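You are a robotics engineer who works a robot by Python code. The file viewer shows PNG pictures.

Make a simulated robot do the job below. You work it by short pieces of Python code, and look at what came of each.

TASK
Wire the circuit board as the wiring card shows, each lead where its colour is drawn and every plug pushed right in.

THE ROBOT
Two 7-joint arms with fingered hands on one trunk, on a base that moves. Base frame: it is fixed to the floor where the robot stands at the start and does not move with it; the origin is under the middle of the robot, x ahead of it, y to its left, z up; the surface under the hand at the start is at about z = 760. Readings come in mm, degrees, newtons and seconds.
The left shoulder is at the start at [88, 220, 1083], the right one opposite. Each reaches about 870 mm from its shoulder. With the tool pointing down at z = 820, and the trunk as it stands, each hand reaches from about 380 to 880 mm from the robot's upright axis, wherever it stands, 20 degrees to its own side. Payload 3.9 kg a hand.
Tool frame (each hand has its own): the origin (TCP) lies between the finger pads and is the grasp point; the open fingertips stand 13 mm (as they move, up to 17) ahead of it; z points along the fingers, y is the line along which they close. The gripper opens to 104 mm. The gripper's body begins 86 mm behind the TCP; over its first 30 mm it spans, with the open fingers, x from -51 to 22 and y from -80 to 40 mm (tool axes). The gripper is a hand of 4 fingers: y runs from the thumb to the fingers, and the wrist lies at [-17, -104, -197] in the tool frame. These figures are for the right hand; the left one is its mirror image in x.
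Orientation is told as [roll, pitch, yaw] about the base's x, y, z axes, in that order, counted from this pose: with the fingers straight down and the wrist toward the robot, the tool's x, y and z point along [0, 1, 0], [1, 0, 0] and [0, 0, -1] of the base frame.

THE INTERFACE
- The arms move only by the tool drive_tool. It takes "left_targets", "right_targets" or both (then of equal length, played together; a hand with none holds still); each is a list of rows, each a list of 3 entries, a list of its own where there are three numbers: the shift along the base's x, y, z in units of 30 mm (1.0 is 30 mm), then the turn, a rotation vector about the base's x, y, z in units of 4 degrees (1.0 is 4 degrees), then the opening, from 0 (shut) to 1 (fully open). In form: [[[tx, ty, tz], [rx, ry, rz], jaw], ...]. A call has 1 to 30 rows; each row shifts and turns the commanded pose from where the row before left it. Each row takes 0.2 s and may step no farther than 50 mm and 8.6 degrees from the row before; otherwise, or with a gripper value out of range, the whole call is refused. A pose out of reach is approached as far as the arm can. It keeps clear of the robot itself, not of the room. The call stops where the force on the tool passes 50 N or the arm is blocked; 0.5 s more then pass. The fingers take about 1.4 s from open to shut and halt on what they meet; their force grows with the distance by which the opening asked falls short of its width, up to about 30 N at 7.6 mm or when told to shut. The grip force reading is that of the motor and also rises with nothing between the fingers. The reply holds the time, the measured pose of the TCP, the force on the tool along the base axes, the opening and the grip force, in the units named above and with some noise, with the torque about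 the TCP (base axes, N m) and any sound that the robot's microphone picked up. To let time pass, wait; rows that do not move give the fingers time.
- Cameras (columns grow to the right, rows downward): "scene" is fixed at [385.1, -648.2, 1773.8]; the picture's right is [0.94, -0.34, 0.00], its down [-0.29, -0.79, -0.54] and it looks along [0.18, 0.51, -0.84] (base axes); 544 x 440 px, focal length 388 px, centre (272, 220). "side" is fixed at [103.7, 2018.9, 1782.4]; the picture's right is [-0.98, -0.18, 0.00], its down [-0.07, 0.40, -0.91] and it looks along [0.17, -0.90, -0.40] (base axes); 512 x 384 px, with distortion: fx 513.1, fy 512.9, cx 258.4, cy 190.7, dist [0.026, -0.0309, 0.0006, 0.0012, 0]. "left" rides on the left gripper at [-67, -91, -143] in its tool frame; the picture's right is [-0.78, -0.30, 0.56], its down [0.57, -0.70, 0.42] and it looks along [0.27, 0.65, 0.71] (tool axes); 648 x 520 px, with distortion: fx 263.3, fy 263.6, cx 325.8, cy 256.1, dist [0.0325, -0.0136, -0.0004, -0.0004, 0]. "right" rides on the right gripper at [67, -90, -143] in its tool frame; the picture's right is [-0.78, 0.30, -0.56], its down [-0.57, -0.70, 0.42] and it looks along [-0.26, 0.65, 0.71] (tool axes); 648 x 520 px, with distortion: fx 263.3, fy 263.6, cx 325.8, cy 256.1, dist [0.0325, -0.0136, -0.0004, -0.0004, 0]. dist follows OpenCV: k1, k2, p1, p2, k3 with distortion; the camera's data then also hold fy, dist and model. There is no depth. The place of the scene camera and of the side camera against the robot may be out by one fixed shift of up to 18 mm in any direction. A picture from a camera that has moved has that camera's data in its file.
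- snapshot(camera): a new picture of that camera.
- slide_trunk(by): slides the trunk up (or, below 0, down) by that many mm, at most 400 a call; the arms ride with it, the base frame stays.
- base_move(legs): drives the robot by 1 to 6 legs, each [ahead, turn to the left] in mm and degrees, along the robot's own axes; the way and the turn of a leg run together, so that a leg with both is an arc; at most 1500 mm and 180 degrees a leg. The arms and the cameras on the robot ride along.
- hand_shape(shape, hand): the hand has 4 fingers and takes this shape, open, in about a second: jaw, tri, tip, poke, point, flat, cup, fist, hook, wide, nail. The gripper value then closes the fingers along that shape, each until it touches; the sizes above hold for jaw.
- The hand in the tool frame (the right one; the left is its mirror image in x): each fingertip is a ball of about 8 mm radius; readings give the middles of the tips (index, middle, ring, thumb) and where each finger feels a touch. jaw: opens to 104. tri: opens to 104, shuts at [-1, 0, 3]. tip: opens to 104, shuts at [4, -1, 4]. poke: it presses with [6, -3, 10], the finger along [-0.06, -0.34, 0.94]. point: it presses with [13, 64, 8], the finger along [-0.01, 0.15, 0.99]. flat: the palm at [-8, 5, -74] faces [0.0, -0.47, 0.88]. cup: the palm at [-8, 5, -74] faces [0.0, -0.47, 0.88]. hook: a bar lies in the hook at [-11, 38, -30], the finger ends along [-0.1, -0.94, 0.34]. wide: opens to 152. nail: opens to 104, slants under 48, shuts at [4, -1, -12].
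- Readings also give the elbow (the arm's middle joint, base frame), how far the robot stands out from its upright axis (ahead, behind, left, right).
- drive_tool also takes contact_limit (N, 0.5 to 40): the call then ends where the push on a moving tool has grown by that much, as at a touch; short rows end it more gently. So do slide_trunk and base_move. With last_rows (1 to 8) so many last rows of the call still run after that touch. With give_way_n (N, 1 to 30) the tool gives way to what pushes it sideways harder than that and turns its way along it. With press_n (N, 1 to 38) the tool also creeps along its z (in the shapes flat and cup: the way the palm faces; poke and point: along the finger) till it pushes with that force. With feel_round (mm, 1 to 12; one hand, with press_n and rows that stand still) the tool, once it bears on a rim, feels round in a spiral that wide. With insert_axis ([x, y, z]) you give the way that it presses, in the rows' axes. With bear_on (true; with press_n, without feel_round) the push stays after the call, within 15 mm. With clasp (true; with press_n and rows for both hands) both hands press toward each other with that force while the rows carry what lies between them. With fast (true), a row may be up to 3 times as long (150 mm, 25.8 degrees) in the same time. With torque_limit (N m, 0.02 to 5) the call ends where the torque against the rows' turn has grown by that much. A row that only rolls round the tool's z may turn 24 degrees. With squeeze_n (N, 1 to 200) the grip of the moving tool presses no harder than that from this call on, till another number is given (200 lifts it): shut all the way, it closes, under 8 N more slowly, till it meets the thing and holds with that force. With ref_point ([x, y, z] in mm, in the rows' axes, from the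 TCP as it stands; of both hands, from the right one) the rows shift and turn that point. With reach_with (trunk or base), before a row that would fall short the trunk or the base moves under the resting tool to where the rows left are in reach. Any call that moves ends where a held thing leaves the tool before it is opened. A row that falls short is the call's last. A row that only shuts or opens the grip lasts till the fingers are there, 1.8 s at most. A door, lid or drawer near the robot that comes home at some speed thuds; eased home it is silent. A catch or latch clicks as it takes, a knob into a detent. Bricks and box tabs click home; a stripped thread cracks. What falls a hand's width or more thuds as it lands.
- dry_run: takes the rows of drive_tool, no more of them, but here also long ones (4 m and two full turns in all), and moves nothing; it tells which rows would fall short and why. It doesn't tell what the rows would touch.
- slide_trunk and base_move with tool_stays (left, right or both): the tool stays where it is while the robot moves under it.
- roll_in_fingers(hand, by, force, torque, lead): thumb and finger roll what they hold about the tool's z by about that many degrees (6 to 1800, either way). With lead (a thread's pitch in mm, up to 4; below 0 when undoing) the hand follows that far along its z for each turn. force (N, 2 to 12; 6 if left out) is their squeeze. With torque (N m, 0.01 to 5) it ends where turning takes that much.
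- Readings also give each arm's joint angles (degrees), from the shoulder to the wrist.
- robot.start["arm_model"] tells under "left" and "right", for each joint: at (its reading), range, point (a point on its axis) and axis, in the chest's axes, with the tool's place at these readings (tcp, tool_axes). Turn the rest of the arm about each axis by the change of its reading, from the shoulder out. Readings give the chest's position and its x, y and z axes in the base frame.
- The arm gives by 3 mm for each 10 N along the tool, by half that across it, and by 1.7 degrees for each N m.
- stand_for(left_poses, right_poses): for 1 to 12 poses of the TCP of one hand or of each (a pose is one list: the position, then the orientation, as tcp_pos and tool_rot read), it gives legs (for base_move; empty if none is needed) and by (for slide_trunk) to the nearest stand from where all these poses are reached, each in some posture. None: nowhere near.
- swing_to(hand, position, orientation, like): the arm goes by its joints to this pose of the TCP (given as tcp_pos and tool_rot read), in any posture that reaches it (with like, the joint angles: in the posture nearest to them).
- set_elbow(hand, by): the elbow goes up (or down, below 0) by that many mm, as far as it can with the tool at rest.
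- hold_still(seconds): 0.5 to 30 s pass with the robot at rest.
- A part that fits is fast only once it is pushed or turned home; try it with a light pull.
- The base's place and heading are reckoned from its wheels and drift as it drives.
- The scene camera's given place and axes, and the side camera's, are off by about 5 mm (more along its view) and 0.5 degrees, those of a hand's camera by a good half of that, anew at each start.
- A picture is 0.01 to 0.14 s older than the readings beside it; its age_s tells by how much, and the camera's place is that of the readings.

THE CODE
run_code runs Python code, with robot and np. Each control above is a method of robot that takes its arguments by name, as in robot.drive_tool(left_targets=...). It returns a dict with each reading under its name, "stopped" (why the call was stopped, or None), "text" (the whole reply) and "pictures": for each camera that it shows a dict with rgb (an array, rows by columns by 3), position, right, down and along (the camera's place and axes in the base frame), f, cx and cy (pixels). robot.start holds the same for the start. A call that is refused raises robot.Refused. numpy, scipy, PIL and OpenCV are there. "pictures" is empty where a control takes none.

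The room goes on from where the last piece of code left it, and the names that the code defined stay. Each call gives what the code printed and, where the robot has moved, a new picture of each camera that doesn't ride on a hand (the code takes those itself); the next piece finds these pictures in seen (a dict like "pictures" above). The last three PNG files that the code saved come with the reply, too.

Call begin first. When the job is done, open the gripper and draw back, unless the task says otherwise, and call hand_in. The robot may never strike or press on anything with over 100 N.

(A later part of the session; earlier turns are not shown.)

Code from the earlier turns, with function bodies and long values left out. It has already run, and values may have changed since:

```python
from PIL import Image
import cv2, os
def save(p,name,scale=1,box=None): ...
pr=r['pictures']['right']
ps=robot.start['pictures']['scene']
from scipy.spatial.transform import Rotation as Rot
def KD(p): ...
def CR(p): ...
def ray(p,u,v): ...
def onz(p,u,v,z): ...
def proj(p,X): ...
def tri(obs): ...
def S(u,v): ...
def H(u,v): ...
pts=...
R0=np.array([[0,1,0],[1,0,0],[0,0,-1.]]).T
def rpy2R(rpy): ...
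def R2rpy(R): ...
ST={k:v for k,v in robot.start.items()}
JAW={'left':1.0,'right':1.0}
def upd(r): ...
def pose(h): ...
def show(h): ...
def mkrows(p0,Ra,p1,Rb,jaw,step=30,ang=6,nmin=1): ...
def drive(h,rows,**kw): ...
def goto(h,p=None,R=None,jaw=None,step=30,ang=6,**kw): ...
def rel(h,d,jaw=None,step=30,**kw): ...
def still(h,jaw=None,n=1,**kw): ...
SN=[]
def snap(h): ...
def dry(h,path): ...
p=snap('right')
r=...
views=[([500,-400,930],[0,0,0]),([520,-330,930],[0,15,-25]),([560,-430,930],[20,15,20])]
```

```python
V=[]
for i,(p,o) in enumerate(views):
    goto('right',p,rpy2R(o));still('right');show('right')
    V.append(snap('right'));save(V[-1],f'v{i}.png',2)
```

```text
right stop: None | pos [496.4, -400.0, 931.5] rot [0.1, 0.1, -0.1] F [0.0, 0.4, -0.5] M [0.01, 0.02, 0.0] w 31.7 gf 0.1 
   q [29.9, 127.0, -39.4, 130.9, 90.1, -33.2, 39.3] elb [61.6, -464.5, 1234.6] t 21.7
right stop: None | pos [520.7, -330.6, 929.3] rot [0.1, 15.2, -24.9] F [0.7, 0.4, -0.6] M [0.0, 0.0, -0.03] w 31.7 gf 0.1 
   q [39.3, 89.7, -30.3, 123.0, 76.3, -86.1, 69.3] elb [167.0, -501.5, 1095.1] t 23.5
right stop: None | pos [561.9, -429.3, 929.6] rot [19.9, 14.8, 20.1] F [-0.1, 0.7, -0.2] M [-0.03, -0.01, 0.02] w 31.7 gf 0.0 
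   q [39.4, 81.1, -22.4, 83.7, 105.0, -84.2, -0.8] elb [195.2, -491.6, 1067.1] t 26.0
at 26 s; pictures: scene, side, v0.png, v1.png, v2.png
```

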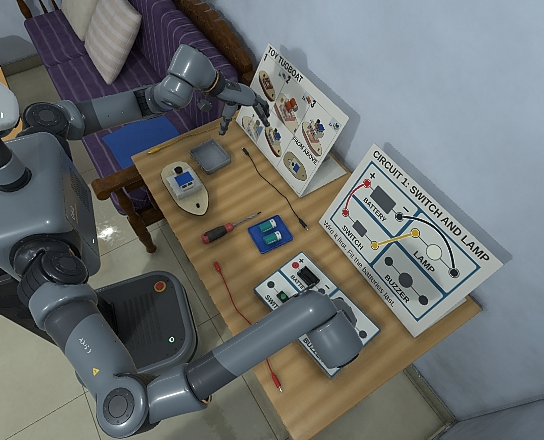

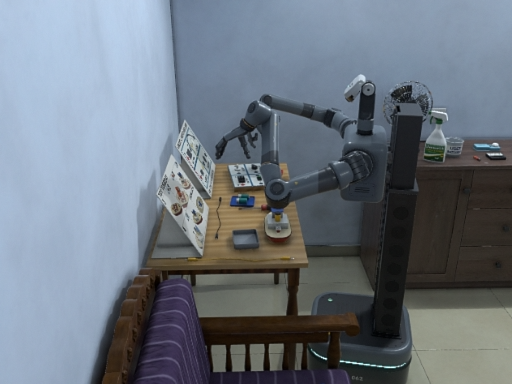

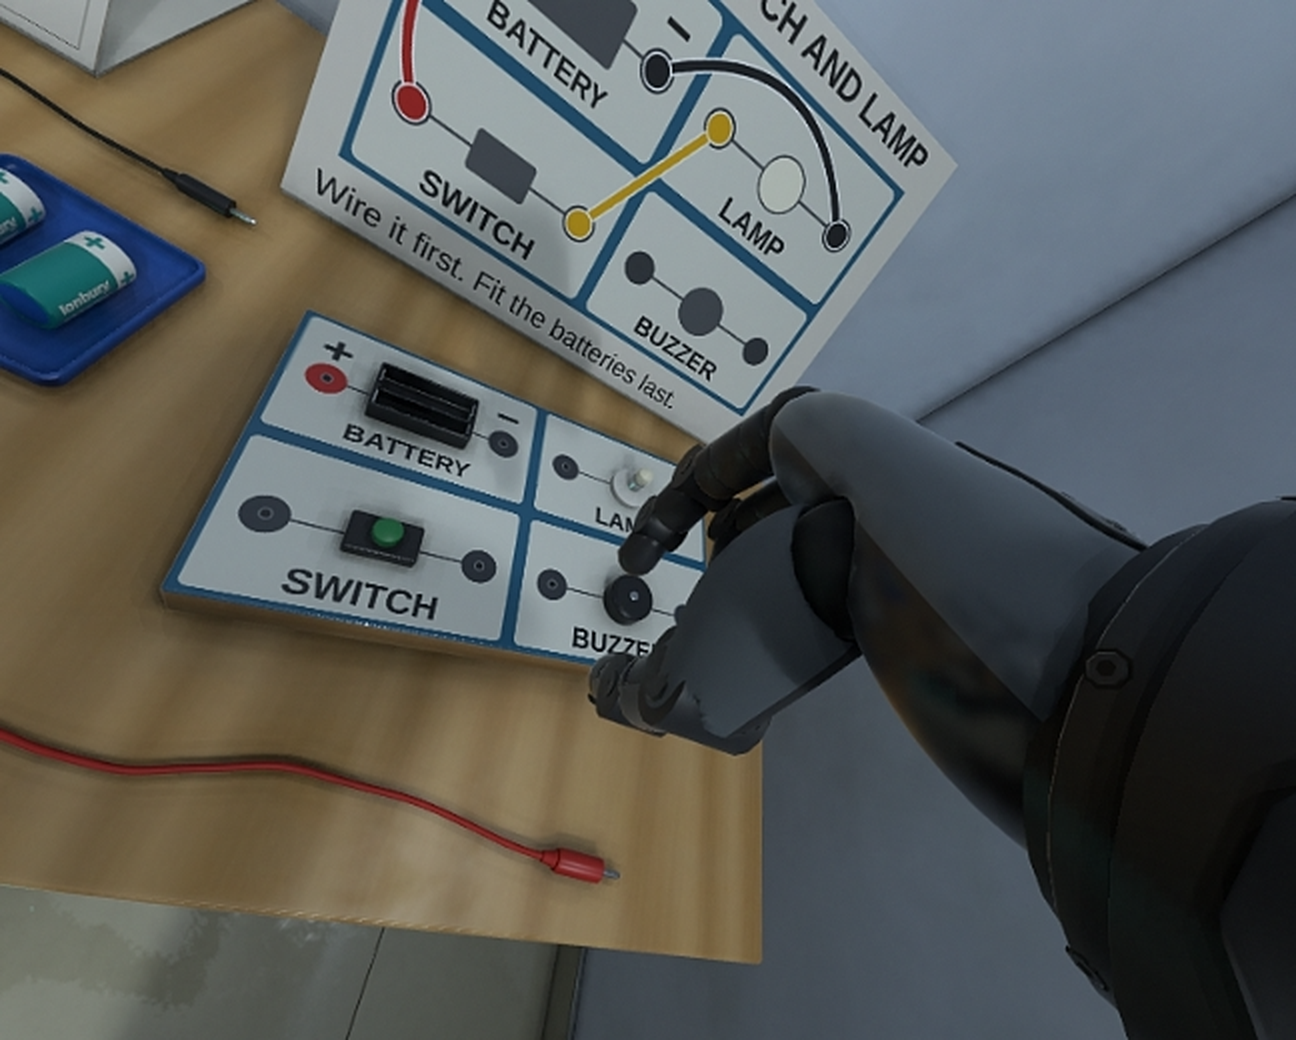

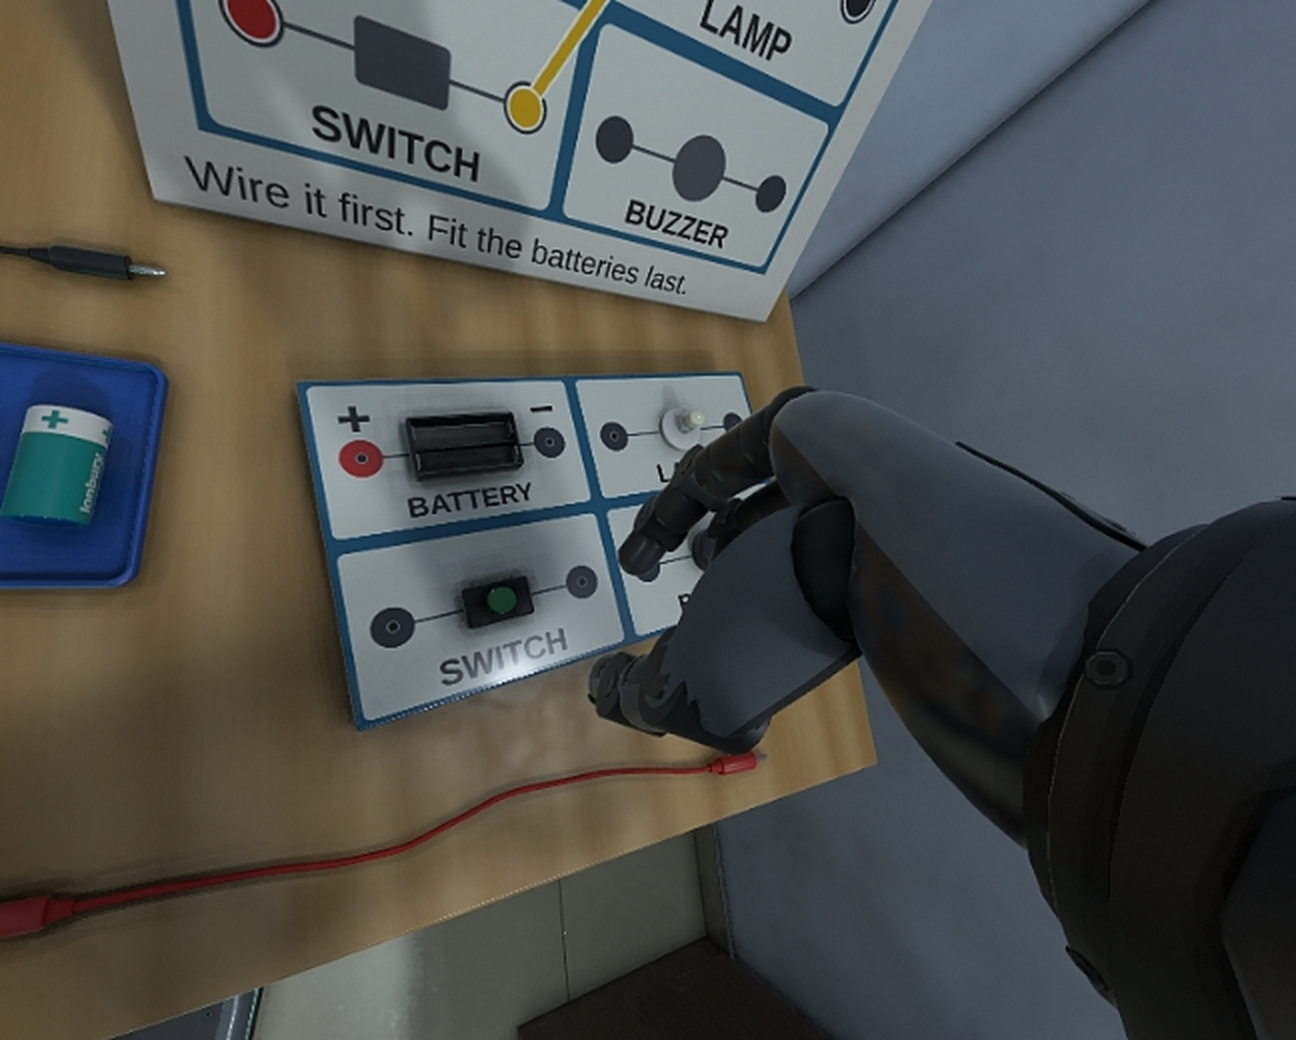

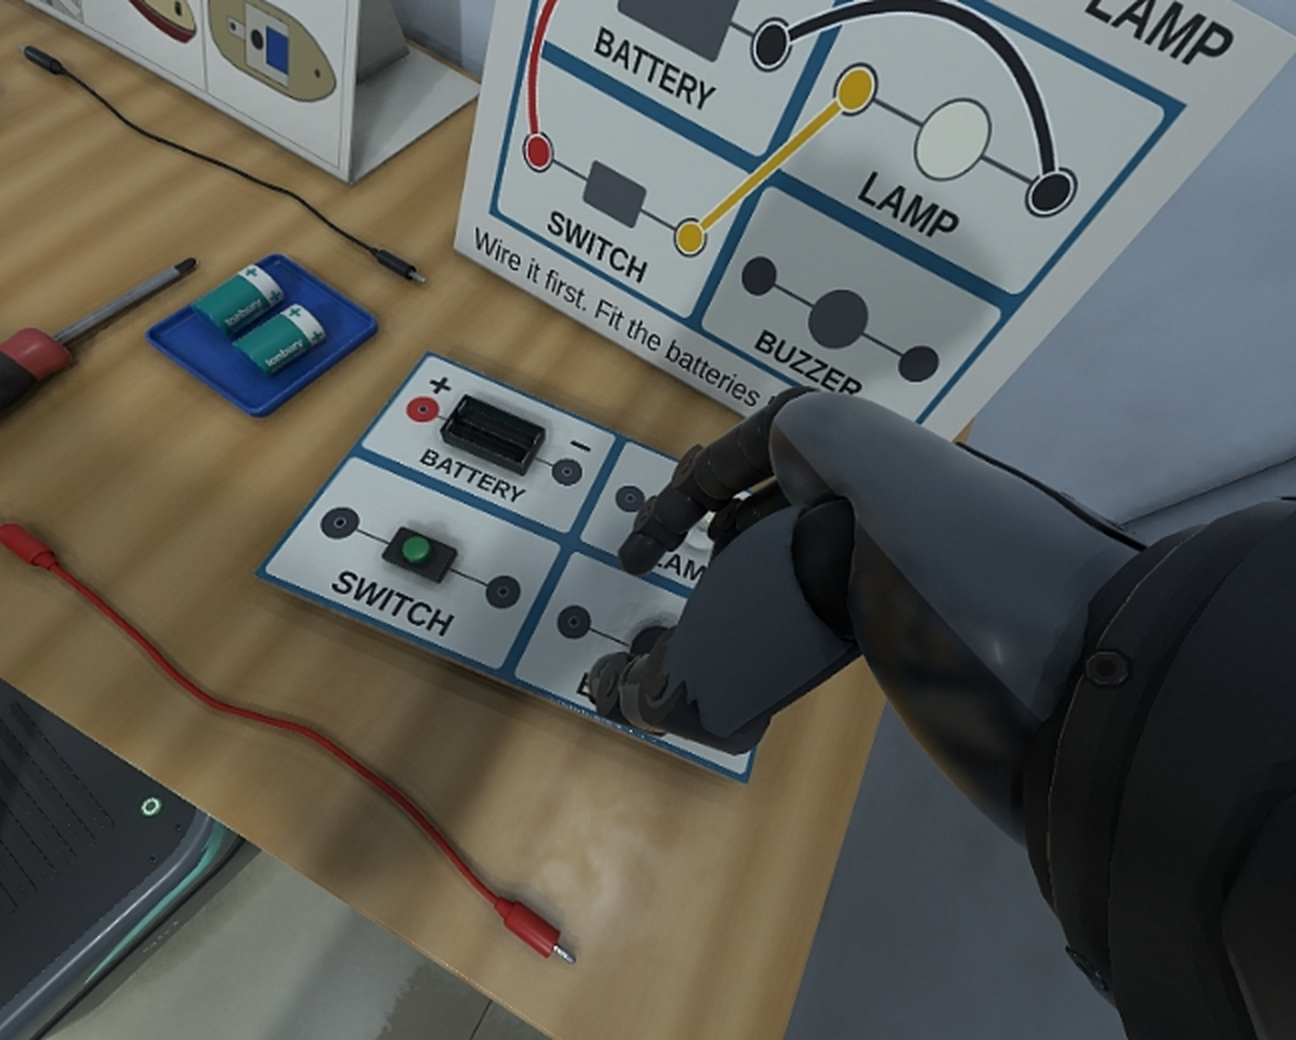

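```python
man={'bat+':[(364,545),(326,378),(361,458),(422,409)],'bat-':[(489,575),(503,443),(549,442),(567,471)],'swL':[(328,655),(264,513),(393,627),(340,522)],'swR':[(470,675),(478,566),(581,582),(503,592)],
'lampL':[(536,586),(565,466),(613,436),(630,498)],'lampR':[(628,608),None,(733,421),None],'buzL':[(522,683),(551,584),None,(573,622)],
'redtip':[(566,890),(619,875),(767,757),(575,960)],'redfront':[(555,888),(603,872),(755,761),(553,945)],'redback':[(525,882),(558,861),(723,766),(510,913)],'redcable':[(511,879),(538,855),(709,768),(496,900)],
'blktip':[(310,418),(256,222),(165,272),(424,281)],'blkfront':[(295,411),(231,209),(129,267),(412,274)],'blkback':[(258,396),(180,182),(50,257),(381,257)],
'boardFL':[(270,716),(161,589),(359,729),(256,573)],'boardBL':[(352,494),(308,311),(298,381),(428,352)],'cardBL':[(328,383),(281,187),(154,199),(454,248)],'tblFR':[(674,953),(762,963),(877,763),None]}
VV=[pr]+V
PT={}
for k,l in man.items():
    PT[k],e=tri([(p,*H(*a)) for p,a in zip(VV,l) if a]);print(k,PT[k],e)
```

```text
bat+ [ 600.2 -226.4  793.7] [2.2, 0.8, 1.3, 1.0]
bat- [ 635.4 -322.1  793.7] [1.7, 0.5, 0.9, 1.0]
swL [ 517.4 -257.   793.8] [1.6, 0.5, 1.1, 0.7]
swR [ 552.5 -352.5  792.9] [1.3, 0.6, 0.4, 1.4]
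lampL [ 651.4 -364.2  792.8] [1.6, 0.5, 0.9, 1.1]
lampR [ 688.  -458.9  793.8] [0.1, 0.1]
buzL [ 567.8 -394.4  792.8] [1.0, 0.7, 1.4]
redtip [ 453.3 -509.6  771. ] [1.8, 0.4, 0.3, 1.6]
redfront [ 451.1 -497.2  774.4] [0.9, 0.5, 0.3, 0.7]
redback [ 447.1 -471.8  772.5] [0.3, 0.3, 0.9, 1.1]
redcable [ 445.7 -462.2  769.1] [0.8, 1.0, 1.0, 1.4]
blktip [ 684.4 -120.9  770.2] [3.0, 1.2, 2.0, 1.4]
blkfront [ 683.3 -107.   767.4] [2.3, 0.6, 1.7, 1.2]
blkback [676.6 -79.8 767.1] [2.2, 1.4, 1.3, 1.1]
boardFL [ 470.  -251.8  792. ] [1.2, 0.2, 1.2, 0.4]
boardBL [ 633.6 -191.9  791.7] [1.5, 0.4, 1.1, 1.0]
cardBL [ 726.  -105.9  768.2] [2.7, 0.8, 2.1, 0.9]
tblFR [ 447.2 -629.   761.6] [0.5, 0.4, 0.6]
at 26 s; pictures: none, as the robot has not moved
```

```python
views2=[([560,-400,900],[45,0,0]),([560,-330,900],[0,25,0]),([560,-330,920],[-45,0,40]),([600,-400,920],[-20,20,0])]
print(dry('right',[(p,rpy2R(o)) for p,o in views2])['text'])
for yaw in (0,30,60,90):
    print(yaw,dry('right',[([560,-330,920],rpy2R([0,0,yaw])),([560,-330,920],rpy2R([-45,0,yaw])),([600,-226,815],rpy2R([-45,0,yaw]))])['text'])
print(dry('right',[([450,-250,920],rpy2R([0,0,0])),([405,-135,920],rpy2R([45,0,10])),([405,-135,770],rpy2R([45,0,10]))])['text'])
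print(dry('right',[([450,-485,920],rpy2R([0,0,0])),([450,-485,920],rpy2R([-45,0,10])),([450,-485,770],rpy2R([-45,0,10]))])['text'])
```

```text
every row is in reach
right fingertips at the last pose, as now bent (base frame): [[619.0, -393.0, 906.0], [613.0, -395.0, 966.0], [613.0, -410.0, 980.0], [576.0, -401.0, 926.0]]
0 every row is in reach
right fingertips at the last pose, as now bent (base frame): [[622.0, -223.0, 806.0], [596.0, -201.0, 856.0], [592.0, -209.0, 875.0], [575.0, -228.0, 813.0]]
30 every row is in reach
right fingertips at the last pose, as now bent (base frame): [[618.0, -211.0, 806.0], [584.0, -206.0, 856.0], [585.0, -215.0, 875.0], [580.0, -240.0, 813.0]]
60 every row is in reach
right fingertips at the last pose, as now bent (base frame): [[608.0, -204.0, 806.0], [576.0, -216.0, 856.0], [581.0, -224.0, 875.0], [589.0, -248.0, 813.0]]
90 every row is in reach
right fingertips at the last pose, as now bent (base frame): [[596.0, -203.0, 806.0], [575.0, -229.0, 856.0], [582.0, -233.0, 875.0], [601.0, -250.0, 813.0]]
right hand would fall short: row 1, 2, 3 (row 1: joint 4, 6 at its end (1 is at the shoulder); short by 11.0 mm and 2.0 degrees; another posture of the arm reaches the last pose; with reach_with the robot looks for a place from which the rows are in reach)
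right fingertips at the last pose, as now bent (base frame): [[425.0, -122.0, 774.0], [408.0, -175.0, 795.0], [408.0, -195.0, 788.0], [380.0, -137.0, 768.0]]
every row is in reach
right fingertips at the last pose, as now bent (base frame): [[471.0, -478.0, 761.0], [442.0, -461.0, 811.0], [439.0, -470.0, 830.0], [426.0, -491.0, 768.0]]
at 26 s; pictures: scene, side
```

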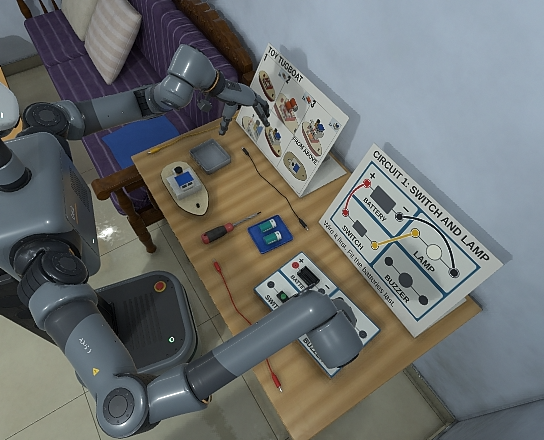

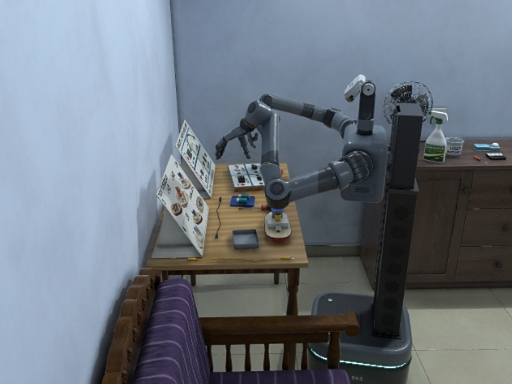

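```python
upd(robot.slide_trunk(by=150));show('right');show('left');print(ST['chest position'])
print(dry('right',[(p,rpy2R(o)) for p,o in views2])['text'])
for i,(p,o) in enumerate(views2):
    r=goto('right',p,rpy2R(o));still('right');show('right')
    V.append(snap('right'))
    if i<3: save(V[-1],f'v{i}.png',2)
```

```text
right stop: None | pos [561.4, -430.5, 1078.0] rot [19.9, 14.8, 20.1] F [0.1, 0.0, 1.0] M [-0.03, 0.01, 0.01] w 31.7 gf 0.0 
   q [39.0, 80.9, -22.1, 83.7, 104.7, -84.2, -0.8] elb [192.2, -492.3, 1218.3] t 28.5
left stop: None | pos [568.3, 80.7, 1201.8] rot [0.1, 0.1, 0.0] F [-1.0, 0.2, 0.1] M [0.0, 0.01, -0.02] w 103.8 gf 0.0 
   q [62.5, 35.0, -29.0, 115.1, 43.8, -115.2, 58.0] elb [347.6, 323.3, 1152.9] t 28.5
[0.8, -1.2, 1223.0]
every row is in reach
right fingertips at the last pose, as now bent (base frame): [[619.0, -392.0, 908.0], [612.0, -394.0, 967.0], [613.0, -409.0, 982.0], [576.0, -400.0, 927.0]]
right stop: None | pos [559.2, -398.8, 902.8] rot [44.9, 0.2, -0.3] F [-0.6, 0.0, 0.5] M [-0.01, 0.02, -0.01] w 31.7 gf 0.2 
   q [6.0, 70.3, -11.9, 86.3, 118.2, -46.6, -3.8] elb [120.0, -491.6, 1126.2] t 30.5
right stop: None | pos [559.5, -329.1, 899.5] rot [0.1, 24.9, 0.2] F [-0.3, 0.1, 1.0] M [-0.03, 0.03, 0.02] w 31.7 gf 0.1 
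   q [38.7, 69.9, -46.8, 100.6, 68.8, -73.7, 36.5] elb [219.8, -468.1, 1160.3] t 33.2
right stop: None | pos [559.7, -333.3, 920.0] rot [-45.1, 0.2, 39.8] F [0.3, 0.0, 0.0] M [-0.04, 0.01, -0.02] w 31.7 gf 0.1 
   q [18.3, 83.0, -52.8, 121.5, -1.8, -43.8, 33.6] elb [137.3, -503.3, 1183.7] t 36.3
right stop: None | pos [600.3, -399.1, 920.6] rot [-19.8, 19.9, -0.1] F [-0.5, 0.2, 0.4] M [-0.01, 0.02, 0.01] w 31.7 gf 0.1 
   q [42.6, 67.4, -50.4, 94.5, 52.2, -76.5, 27.7] elb [235.4, -459.7, 1160.7] t 38.9
at 39 s; pictures: scene, side, v0.png, v1.png, v2.png
```

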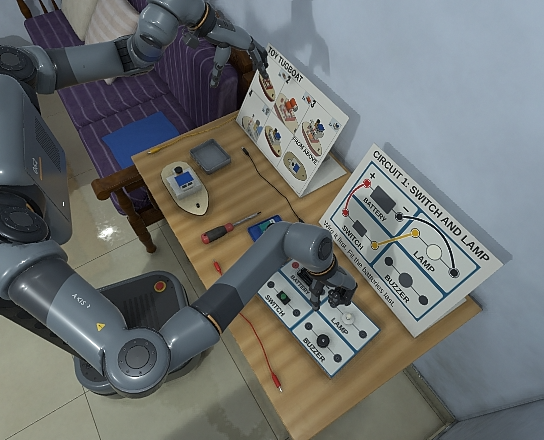

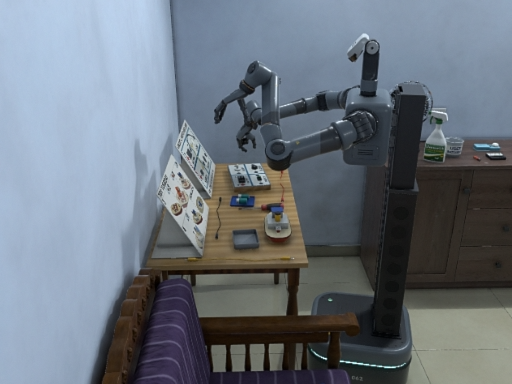

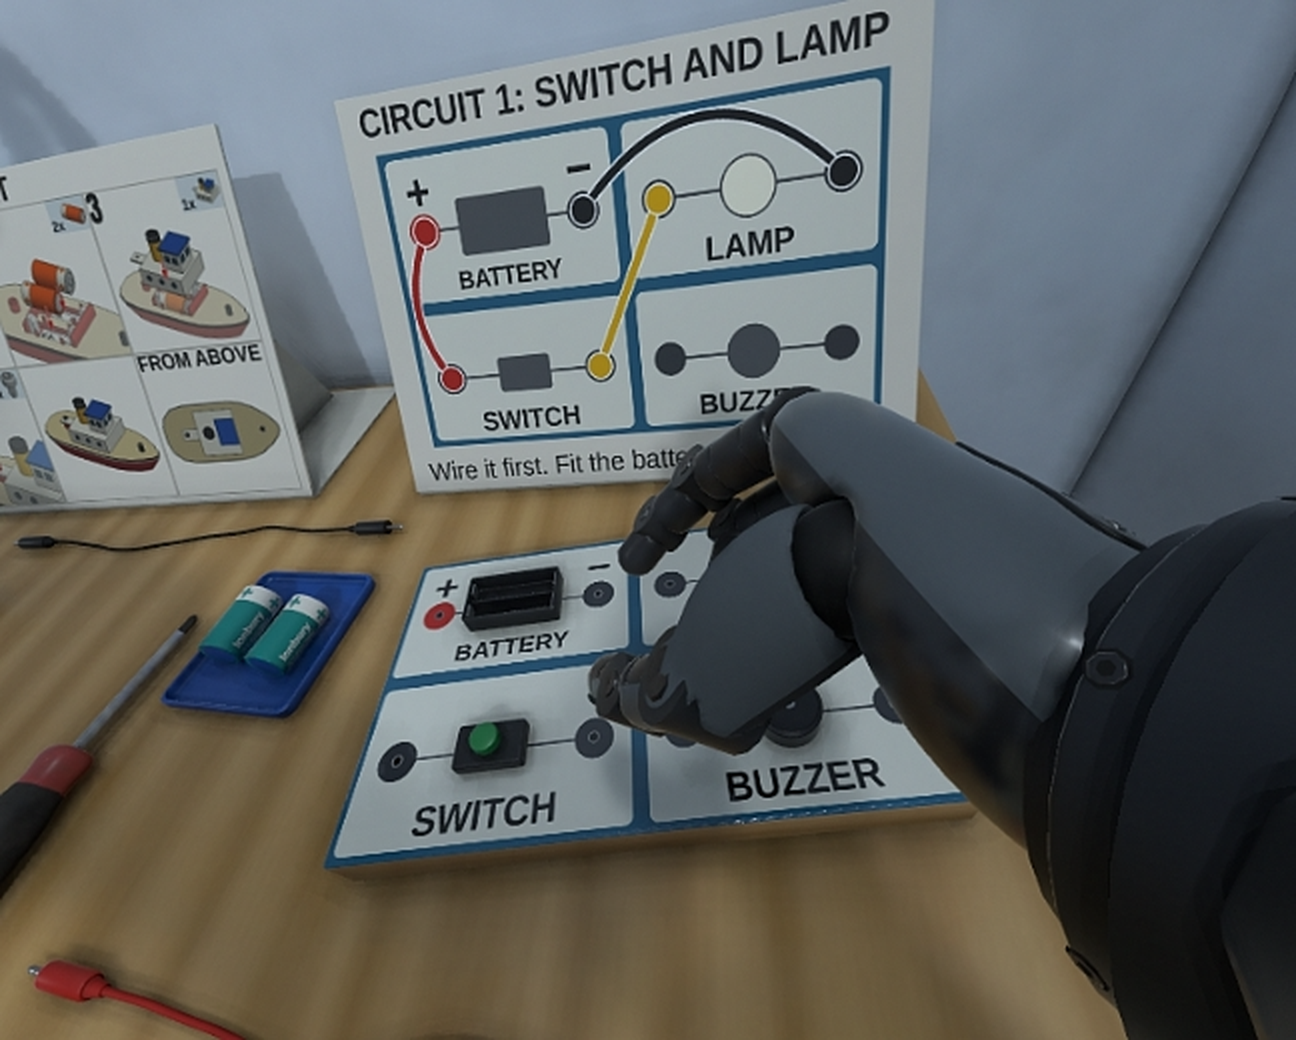

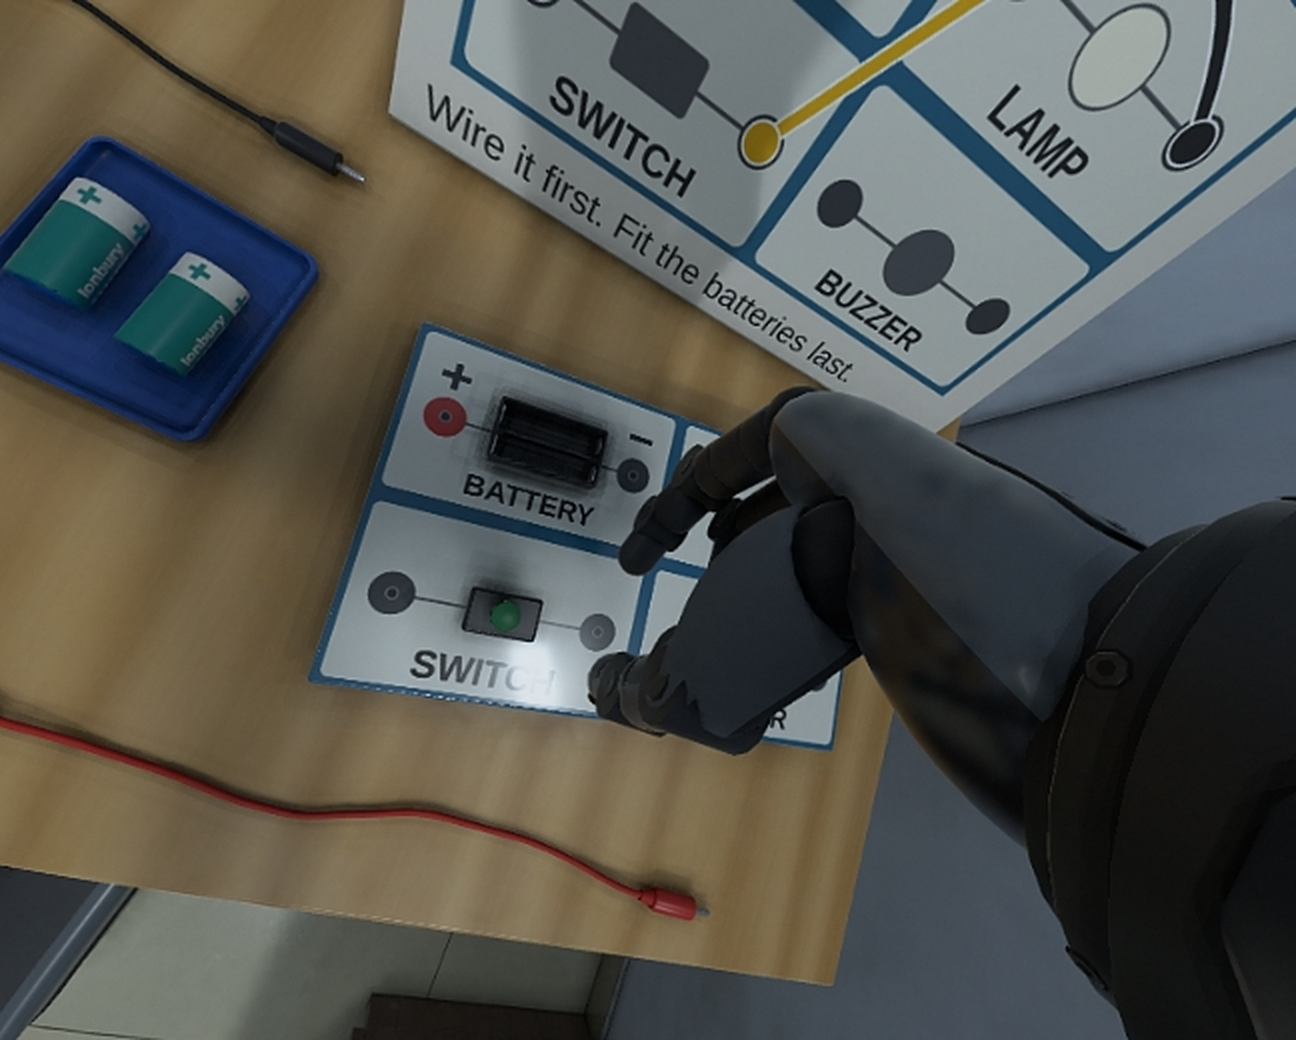

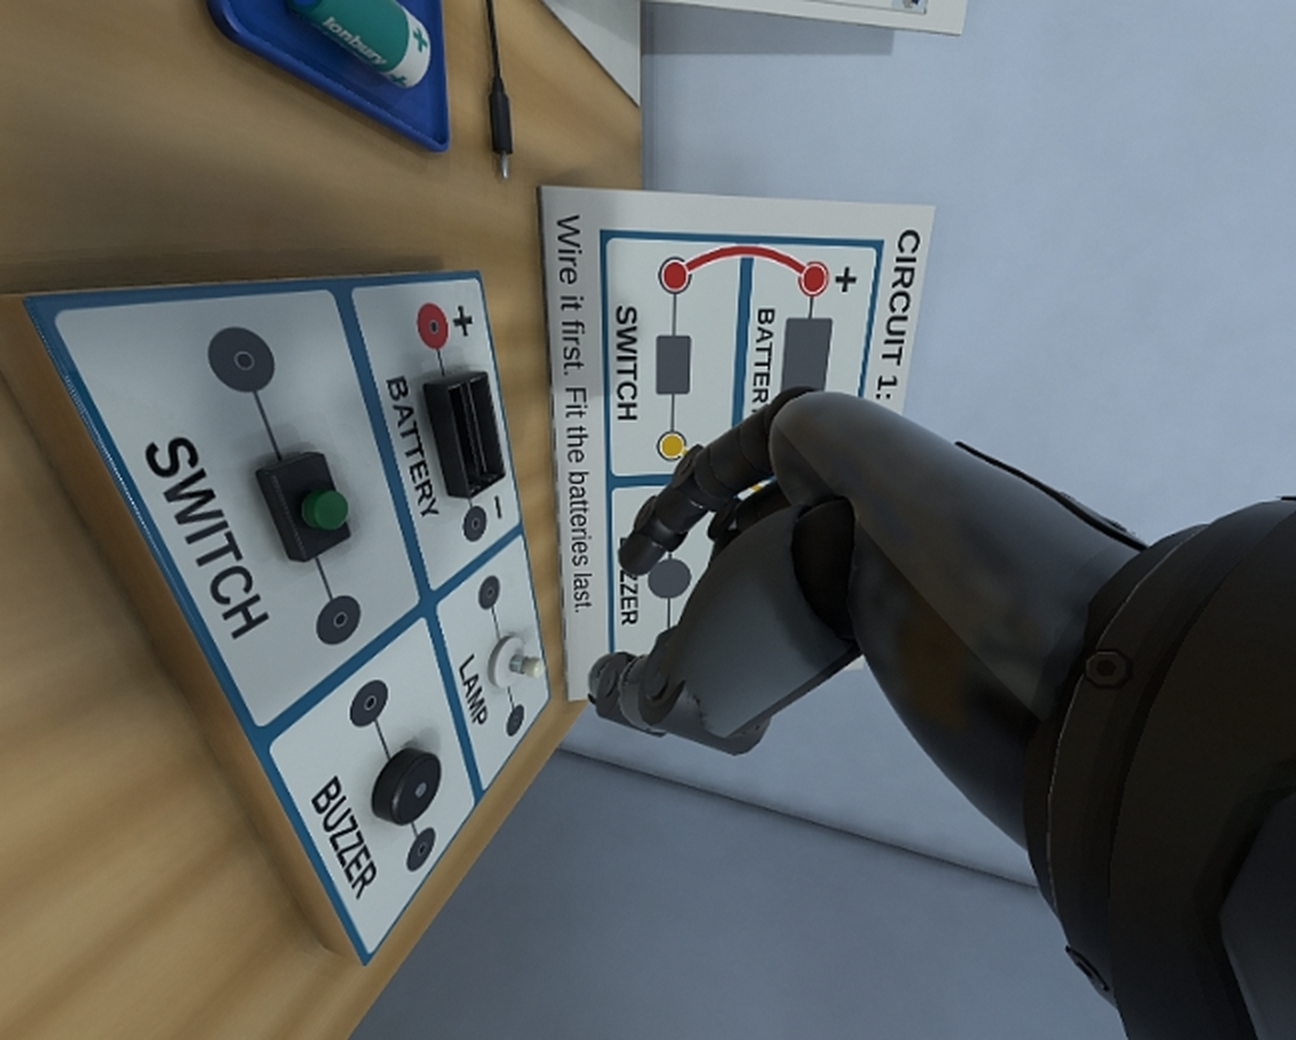

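```python
from scipy.optimize import least_squares
from scipy.ndimage import map_coordinates
PT['buzR']=PT['buzL']+(PT['lampR']-PT['lampL'])
SK=['bat+','bat-','swL','swR','lampL','lampR','buzL','buzR']
def rectify(p,c,half,res,z=None):
    n=int(2*half/res)+1; g=np.linspace(half,-half,n)
    X=np.stack(np.meshgrid(g,g,indexing='ij'),-1).reshape(-1,2)+np.array(c[:2])
    X=np.c_[X,np.full(len(X),c[2] if z is None else z)]
    uv=proj(p,X).reshape(n,n,2).astype(np.float32)
    return cv2.remap(np.asarray(p['rgb']).astype(np.uint8),uv[...,0],uv[...,1],cv2.INTER_CUBIC)
def disc(p,c):
    c=np.array(c,float).copy()
    an=np.radians(np.arange(0,360,6)); rr=np.arange(6,16,0.1)
    g=np.asarray(p['rgb']).astype(float)[...,1]
    for it in range(3):
        X=c+np.stack([np.outer(np.cos(an),rr),np.outer(np.sin(an),rr),np.zeros((len(an),len(rr)))],-1)
        uv=proj(p,X.reshape(-1,3))
        if uv.min()<0 or uv[:,0].max()>g.shape[1]-1 or uv[:,1].max()>g.shape[0]-1: return None
        I=map_coordinates(g,[uv[:,1],uv[:,0]],order=3,mode='nearest').reshape(len(an),-1)
        dI=np.gradient(I,axis=1); k=dI.argmax(1); st=dI.max(1)
        P=np.c_[np.cos(an),np.sin(an)]*rr[k][:,None]
        s=least_squares(lambda x:np.linalg.norm(P-x[:2],axis=1)-x[2],[0,0,11],loss='cauchy',f_scale=0.3)
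        c[:2]+=s.x[:2]
    inl=(abs(s.fun)<0.5).mean()
    return proj(p,c)[0],s.x[2],inl,c
pr['tcp']=np.array(robot.start['right_tcp_pos']);pr['R']=rpy2R(robot.start['right_tool_rot']);pr['cam']='right'
VV=[pr]+V
OBS=[]
for i,p in enumerate(VV):
    out=[]
    for k in SK:
        d=disc(p,PT[k])
        if d and d[2]>0.75 and 9.5<d[1]<12.5: OBS.append((i,k,d[0]));out.append(f"{k}:{d[1]:.1f}/{d[2]:.2f}")
    print(i,out)
CAL={'right':np.zeros(6),'left':np.zeros(6)}
def corr(p,x=None):
    if p.get('cam') not in CAL: return p
    if x is None:x=CAL[p['cam']]
    q=dict(p);C=CR(p);u,_,vt=np.linalg.svd(C);C=u@vt
    q['position']=np.array(p['position'])+C@x[:3];C=C@Rot.from_rotvec(x[3:6],degrees=True).as_matrix()
    q['right'],q['down'],q['along']=C.T;q['cam']='done';return q
def res(x):
    Q=[corr(p,x[:6]) for p in VV];X=x[6:].reshape(-1,3)
    return np.concatenate([proj(Q[i],X[SK.index(k)])[0]-uv for i,k,uv in OBS]+[x[:3]/20,x[3:6]/2])
x0=np.r_[np.zeros(6),np.concatenate([PT[k] for k in SK])]
print('rms0',res(x0).std())
s=least_squares(res,x0,loss='soft_l1',f_scale=0.3)
np.set_printoptions(precision=2)
print('rms',s.fun.std(),s.x[:6]);print(s.x[6:].reshape(-1,3))
for i in range(len(VV)): print(i,np.array([s.fun[2*j:2*j+2] for j,o in enumerate(OBS) if o[0]==i]).ravel())
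```

```text
0 ['bat+:10.0/0.98', 'bat-:9.9/0.95', 'swL:9.9/1.00', 'swR:9.9/0.98', 'lampL:10.0/1.00', 'lampR:9.9/1.00', 'buzL:9.9/1.00']
1 ['bat+:9.9/1.00', 'bat-:9.9/1.00', 'swL:9.8/1.00', 'swR:9.9/1.00', 'lampL:9.9/0.97', 'buzL:9.8/1.00']
2 ['bat+:9.9/1.00', 'bat-:9.8/1.00', 'swL:9.8/1.00', 'swR:9.8/1.00', 'lampL:9.9/1.00']
3 ['bat+:9.9/1.00', 'bat-:9.9/0.98', 'swL:9.9/1.00', 'swR:9.9/1.00', 'lampL:9.8/0.87', 'buzL:9.8/1.00']
4 ['bat+:9.9/0.93', 'bat-:9.8/1.00', 'swL:9.8/1.00', 'swR:9.9/0.98', 'lampL:9.9/1.00']
5 ['bat+:9.8/0.97', 'bat-:9.8/1.00', 'swL:9.8/1.00', 'swR:9.8/1.00']
6 ['bat+:9.6/1.00', 'bat-:9.6/0.97', 'swL:9.7/0.98', 'swR:9.7/1.00', 'lampL:9.7/0.98', 'buzL:9.7/0.98']
7 ['bat+:9.8/0.98', 'bat-:9.8/0.98', 'swR:9.8/1.00', 'lampL:9.8/0.97', 'buzL:9.8/1.00']
rms0 1.2165950243183243
rms 0.44177153058675084 [ 0.92  0.72 -4.56 -0.15  0.29 -0.48]
[[ 599.19 -227.87  790.66]
 [ 635.37 -324.97  790.84]
 [ 515.03 -259.2   791.24]
 [ 551.23 -356.25  791.06]
 [ 651.47 -367.98  790.84]
 [ 684.27 -462.74  797.24]
 [ 567.31 -399.08  791.24]
 [ 606.57 -489.25  795.59]]
0 [ 0.14  0.02 -0.05  0.02  0.17 -0.    0.01 -0.06 -0.08  0.02  0.    0.   -0.09 -0.14]
1 [-0.34  0.79 -0.09  0.86 -0.28  1.27  0.04  1.26  0.02  0.83 -0.01  1.01]
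2 [ 0.02 -0.59 -0.08 -0.49  0.12 -0.57 -0.17 -0.38 -0.02 -0.39]
3 [ 0.36  0.15  0.27  0.11  0.18 -0.11  0.28 -0.06  0.24  0.17  0.27 -0.15]
4 [-1.13 -0.18 -0.74 -0.17 -1.62  0.1  -0.81 -0.02 -0.47 -0.19]
5 [ 1.08  0.04  0.75  0.01  1.15  0.1   0.78 -0.18]
6 [ 0.07 -0.48 -0.01 -0.25  0.03 -0.24 -0.05  0.05 -0.   -0.22  0.11 -0.04]
7 [-0.09  0.12 -0.1   0.27 -0.2   0.25  0.01  0.26 -0.14  0.1 ]
at 39 s; pictures: none, as the robot has not moved
```

```python
CAL['right']=s.x[:6].copy()
SOCK={k:s.x[6:].reshape(-1,3)[i].copy() for i,k in enumerate(SK)}
SOCK['lampR']=SOCK['lampL']+SOCK['bat-']-SOCK['bat+'];SOCK['buzR']=SOCK['buzL']+SOCK['swR']-SOCK['swL']
def frame(y=None,z=None):
    y=np.array(y,float);y/=np.linalg.norm(y);z=np.array(z,float);z-=y*(y@z);z/=np.linalg.norm(z)
    return np.c_[np.cross(y,z),y,z]
P=np.array([600,-380,1400.]);y=np.array(ps['position'])-P
Rv=frame(y,[1,0,0.1])
print(R2rpy(Rv),dry('right',[([600,-400,1100],rpy2R([0,0,0])),(P,Rv)])['text'])
```

```text
[ 124.08  -47.4  -128.7 ] every row is in reach
right fingertips at the last pose, as now bent (base frame): [[594.0, -385.0, 1423.0], [561.0, -378.0, 1373.0], [556.0, -390.0, 1357.0], [613.0, -367.0, 1383.0]]
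at 39 s; pictures: scene, side
```

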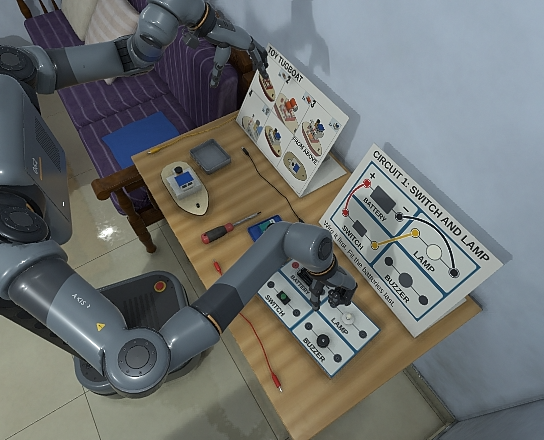

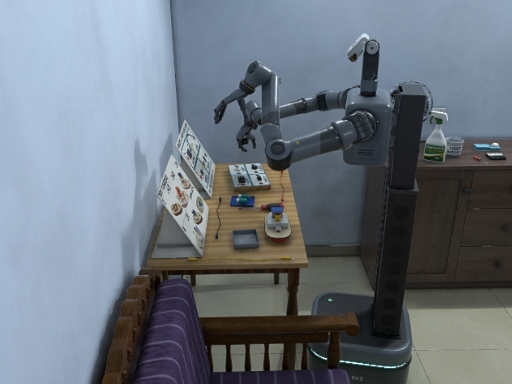

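```python
goto('right',[600,-400,1100],rpy2R([0,0,0]));goto('right',P,Rv,jaw=0.2);still('right');show('right')
p=snap('scene')
from PIL import ImageDraw
def crop(p,c,half=60,scale=8,marks=[],lines=[],name=None,grid=0):
    # c: pixel centre
    x0=int(round(c[0]-half));y0=int(round(c[1]-half))
    im=Image.fromarray(np.asarray(p['rgb']).astype(np.uint8)).crop((x0,y0,x0+2*half,y0+2*half)).resize((2*half*scale,)*2,Image.BICUBIC)
    d=ImageDraw.Draw(im);f=lambda uv:((uv[0]-x0+.5)*scale-.5,(uv[1]-y0+.5)*scale-.5)
    for X in marks:
        u,v=f(proj(p,X)[0]);d.ellipse((u-3,v-3,u+3,v+3),outline=(0,255,0))
    for L in lines:
        d.line([f(q) for q in proj(p,L)],fill=(0,255,255),width=1)
    if name: im.save(name)
    return im,(x0,y0,scale)
def UN(t,u,v): return (t[0]+(u+.5)/t[2]-.5,t[1]+(v+.5)/t[2]-.5)
tp,R=pose('right')
L=[[tp+R@[x,0,20],tp+R@[x,0,-160]] for x in(-60,-40,-20,0,20,40,60)]+[[tp+R@[-60,0,z],tp+R@[60,0,z]] for z in range(20,-161,-20)]
crop(p,proj(p,tp+R@[0,0,-70])[0],120,4,marks=[tp+R@np.array(t) for t in ST['right_fingertips']],lines=L,name='a.png')
crop(p,proj(p,tp+R@[0,0,-70])[0],120,4,name='b.png')
```

```text
right stop: None | pos [598.6, -381.4, 1400.4] rot [124.2, -47.4, -128.5] F [-0.8, -0.4, 0.5] M [-0.03, 0.02, 0.01] w 20.1 gf 0.0 
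   q [58.1, 91.7, -65.2, 109.0, -44.8, -90.1, 165.8] elb [180.4, -492.3, 1267.5] t 45.6
at 46 s; pictures: scene, side, a.png, b.png
```

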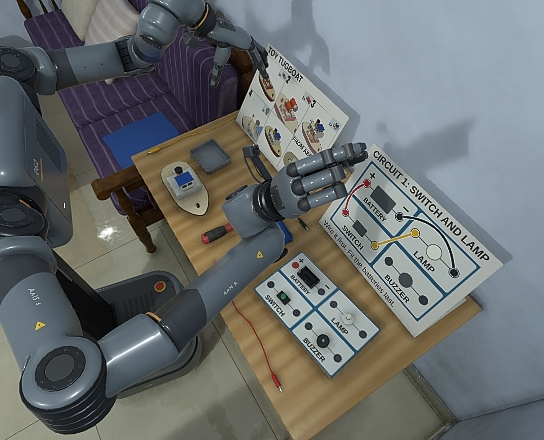

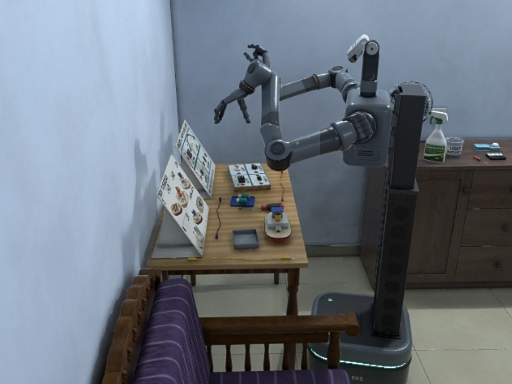

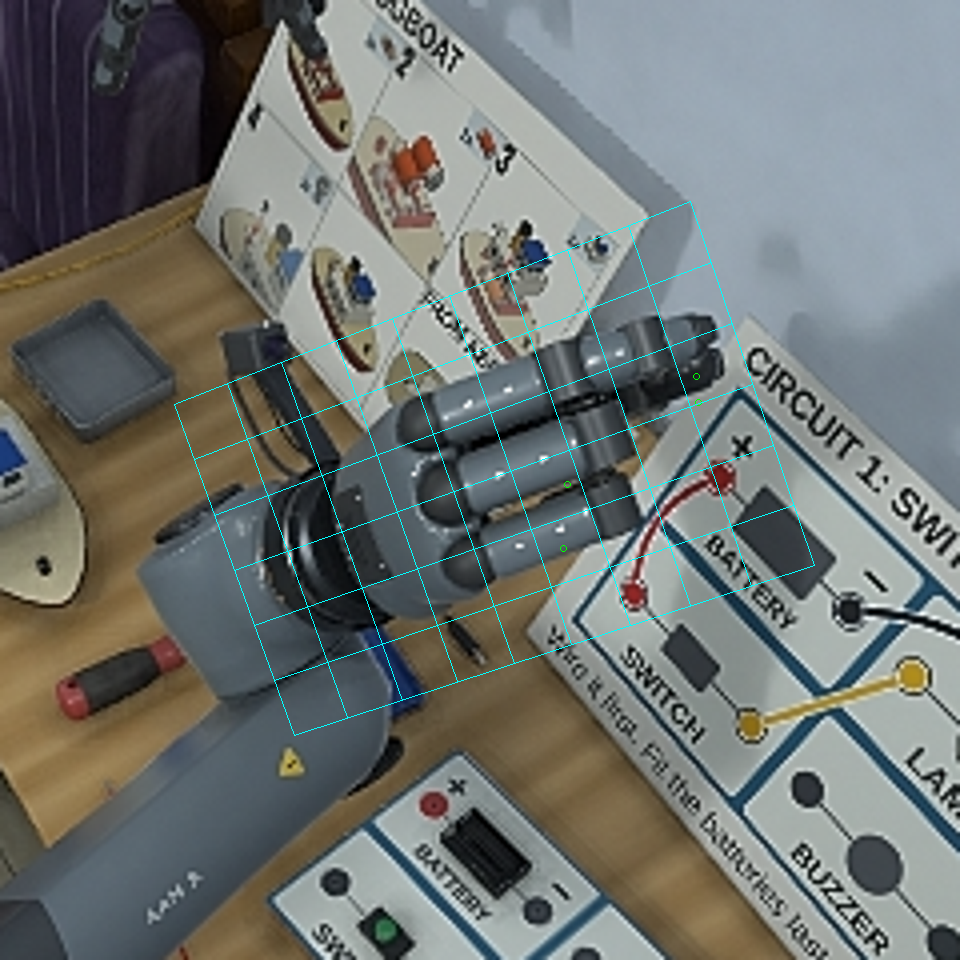

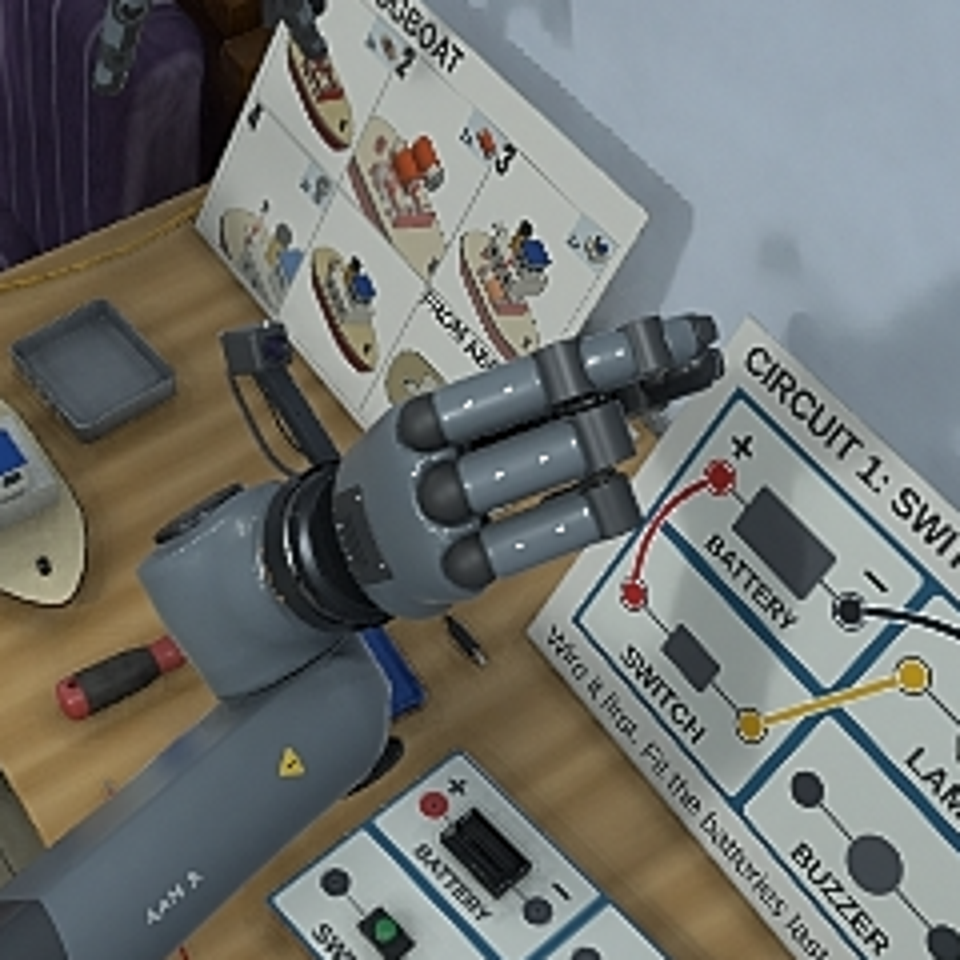

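```python
def unit(v): v=np.array(v,float);return v/np.linalg.norm(v)
UP=np.array([0,0,1.])
PC={'right':np.array([4.1,0,3.2]),'left':np.array([-4.1,0,3.2])}
PF={'right':frame([0.28,0.958,0.055],[0,0,1]),'left':frame([-0.28,0.958,0.055],[0,0,1])}
SG={'right':1,'left':-1}
def pickR(h,d,t):
    # d: pin direction (horizontal); t: tilt, >0 option A (camera up), <0 option B
    d=unit([d[0],d[1],0]);tt=np.radians(abs(t))
    z=d*np.sin(tt)-UP*np.cos(tt);x=(d*np.cos(tt)+UP*np.sin(tt))*SG[h]*(1 if t>=0 else -1)
    return np.c_[x,np.cross(z,x),z]@PF[h].T
def tcp_for(h,X,R): return np.array(X,float)-R@PC[h]
def pinch(h):
    p,R=pose(h);return p+R@PC[h]
c0=onz(corr(V[2]),*H(25,543),767);c1=onz(corr(V[2]),*H(53,565),767);print(c0,c1)
c0=onz(corr(V[3]),*H(32,971),767);c1=onz(corr(V[3]),*H(105,992),767);print(c0,c1)
Rg=pickR('right',c0-c1,30);print(R2rpy(Rg))
path=[([600,-400,1100],rpy2R([0,0,0])),([480,-250,950],Rg),(tcp_for('right',(c0+c1)/2+[0,0,70],Rg),Rg),(tcp_for('right',(c0+c1)/2,Rg),Rg)]
print(dry('right',path)['text'])
```

```text
[ 393.88 -145.15  767.  ] [ 396.91 -166.4   767.  ]
[ 390.56 -124.29  767.  ] [ 397.68 -170.33  767.  ]
[29.7   5.42 -6.91]
every row is in reach
right fingertips at the last pose, as now bent (base frame): [[412.0, -145.0, 767.0], [390.0, -183.0, 802.0], [383.0, -203.0, 800.0], [375.0, -148.0, 768.0]]
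at 46 s; pictures: scene, side
```

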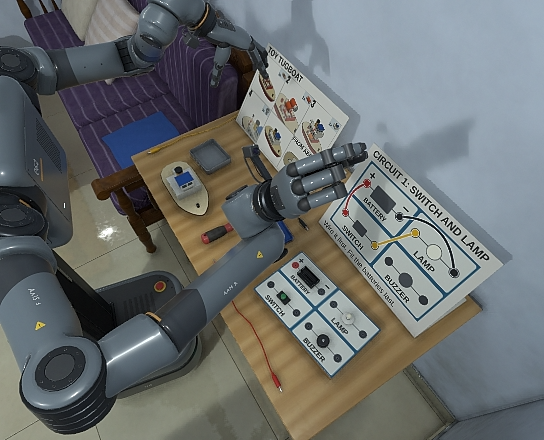

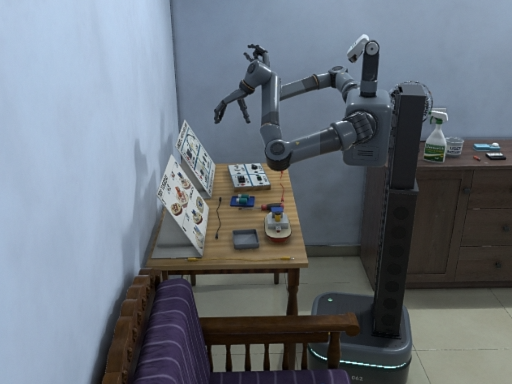

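```python
for p_,R_ in path[:3]: goto('right',p_,R_,jaw=0.4)
still('right');show('right');a=corr(snap('right'));save(a,'a.png',2)
m=(c0+c1)/2
goto('right',tcp_for('right',m+[0,-25,30],Rg),Rg);still('right');show('right');b=corr(snap('right'))
print(crop(a,proj(a,m)[0],50,8,name='b.png')[1],crop(b,proj(b,m)[0],50,8,name='c.png')[1])
```

```text
right stop: None | pos [394.1, -152.0, 836.8] rot [29.7, 5.7, -6.8] F [0.7, 0.0, -0.8] M [0.01, -0.02, -0.02] w 41.4 gf 0.0 
   q [-10.5, 69.1, -41.8, 135.2, 8.3, -39.2, 91.4] elb [49.7, -487.3, 1097.2] t 54.3
right stop: None | pos [393.8, -177.3, 797.9] rot [29.7, 5.7, -7.0] F [0.1, 0.1, -0.8] M [-0.01, 0.02, 0.02] w 41.4 gf 0.0 
   q [-13.3, 67.7, -41.5, 128.0, 6.9, -31.6, 89.6] elb [42.9, -482.6, 1094.8] t 55.5
(264, 287, 8) (232, 262, 8)
at 56 s; pictures: scene, side, a.png, b.png, c.png
```

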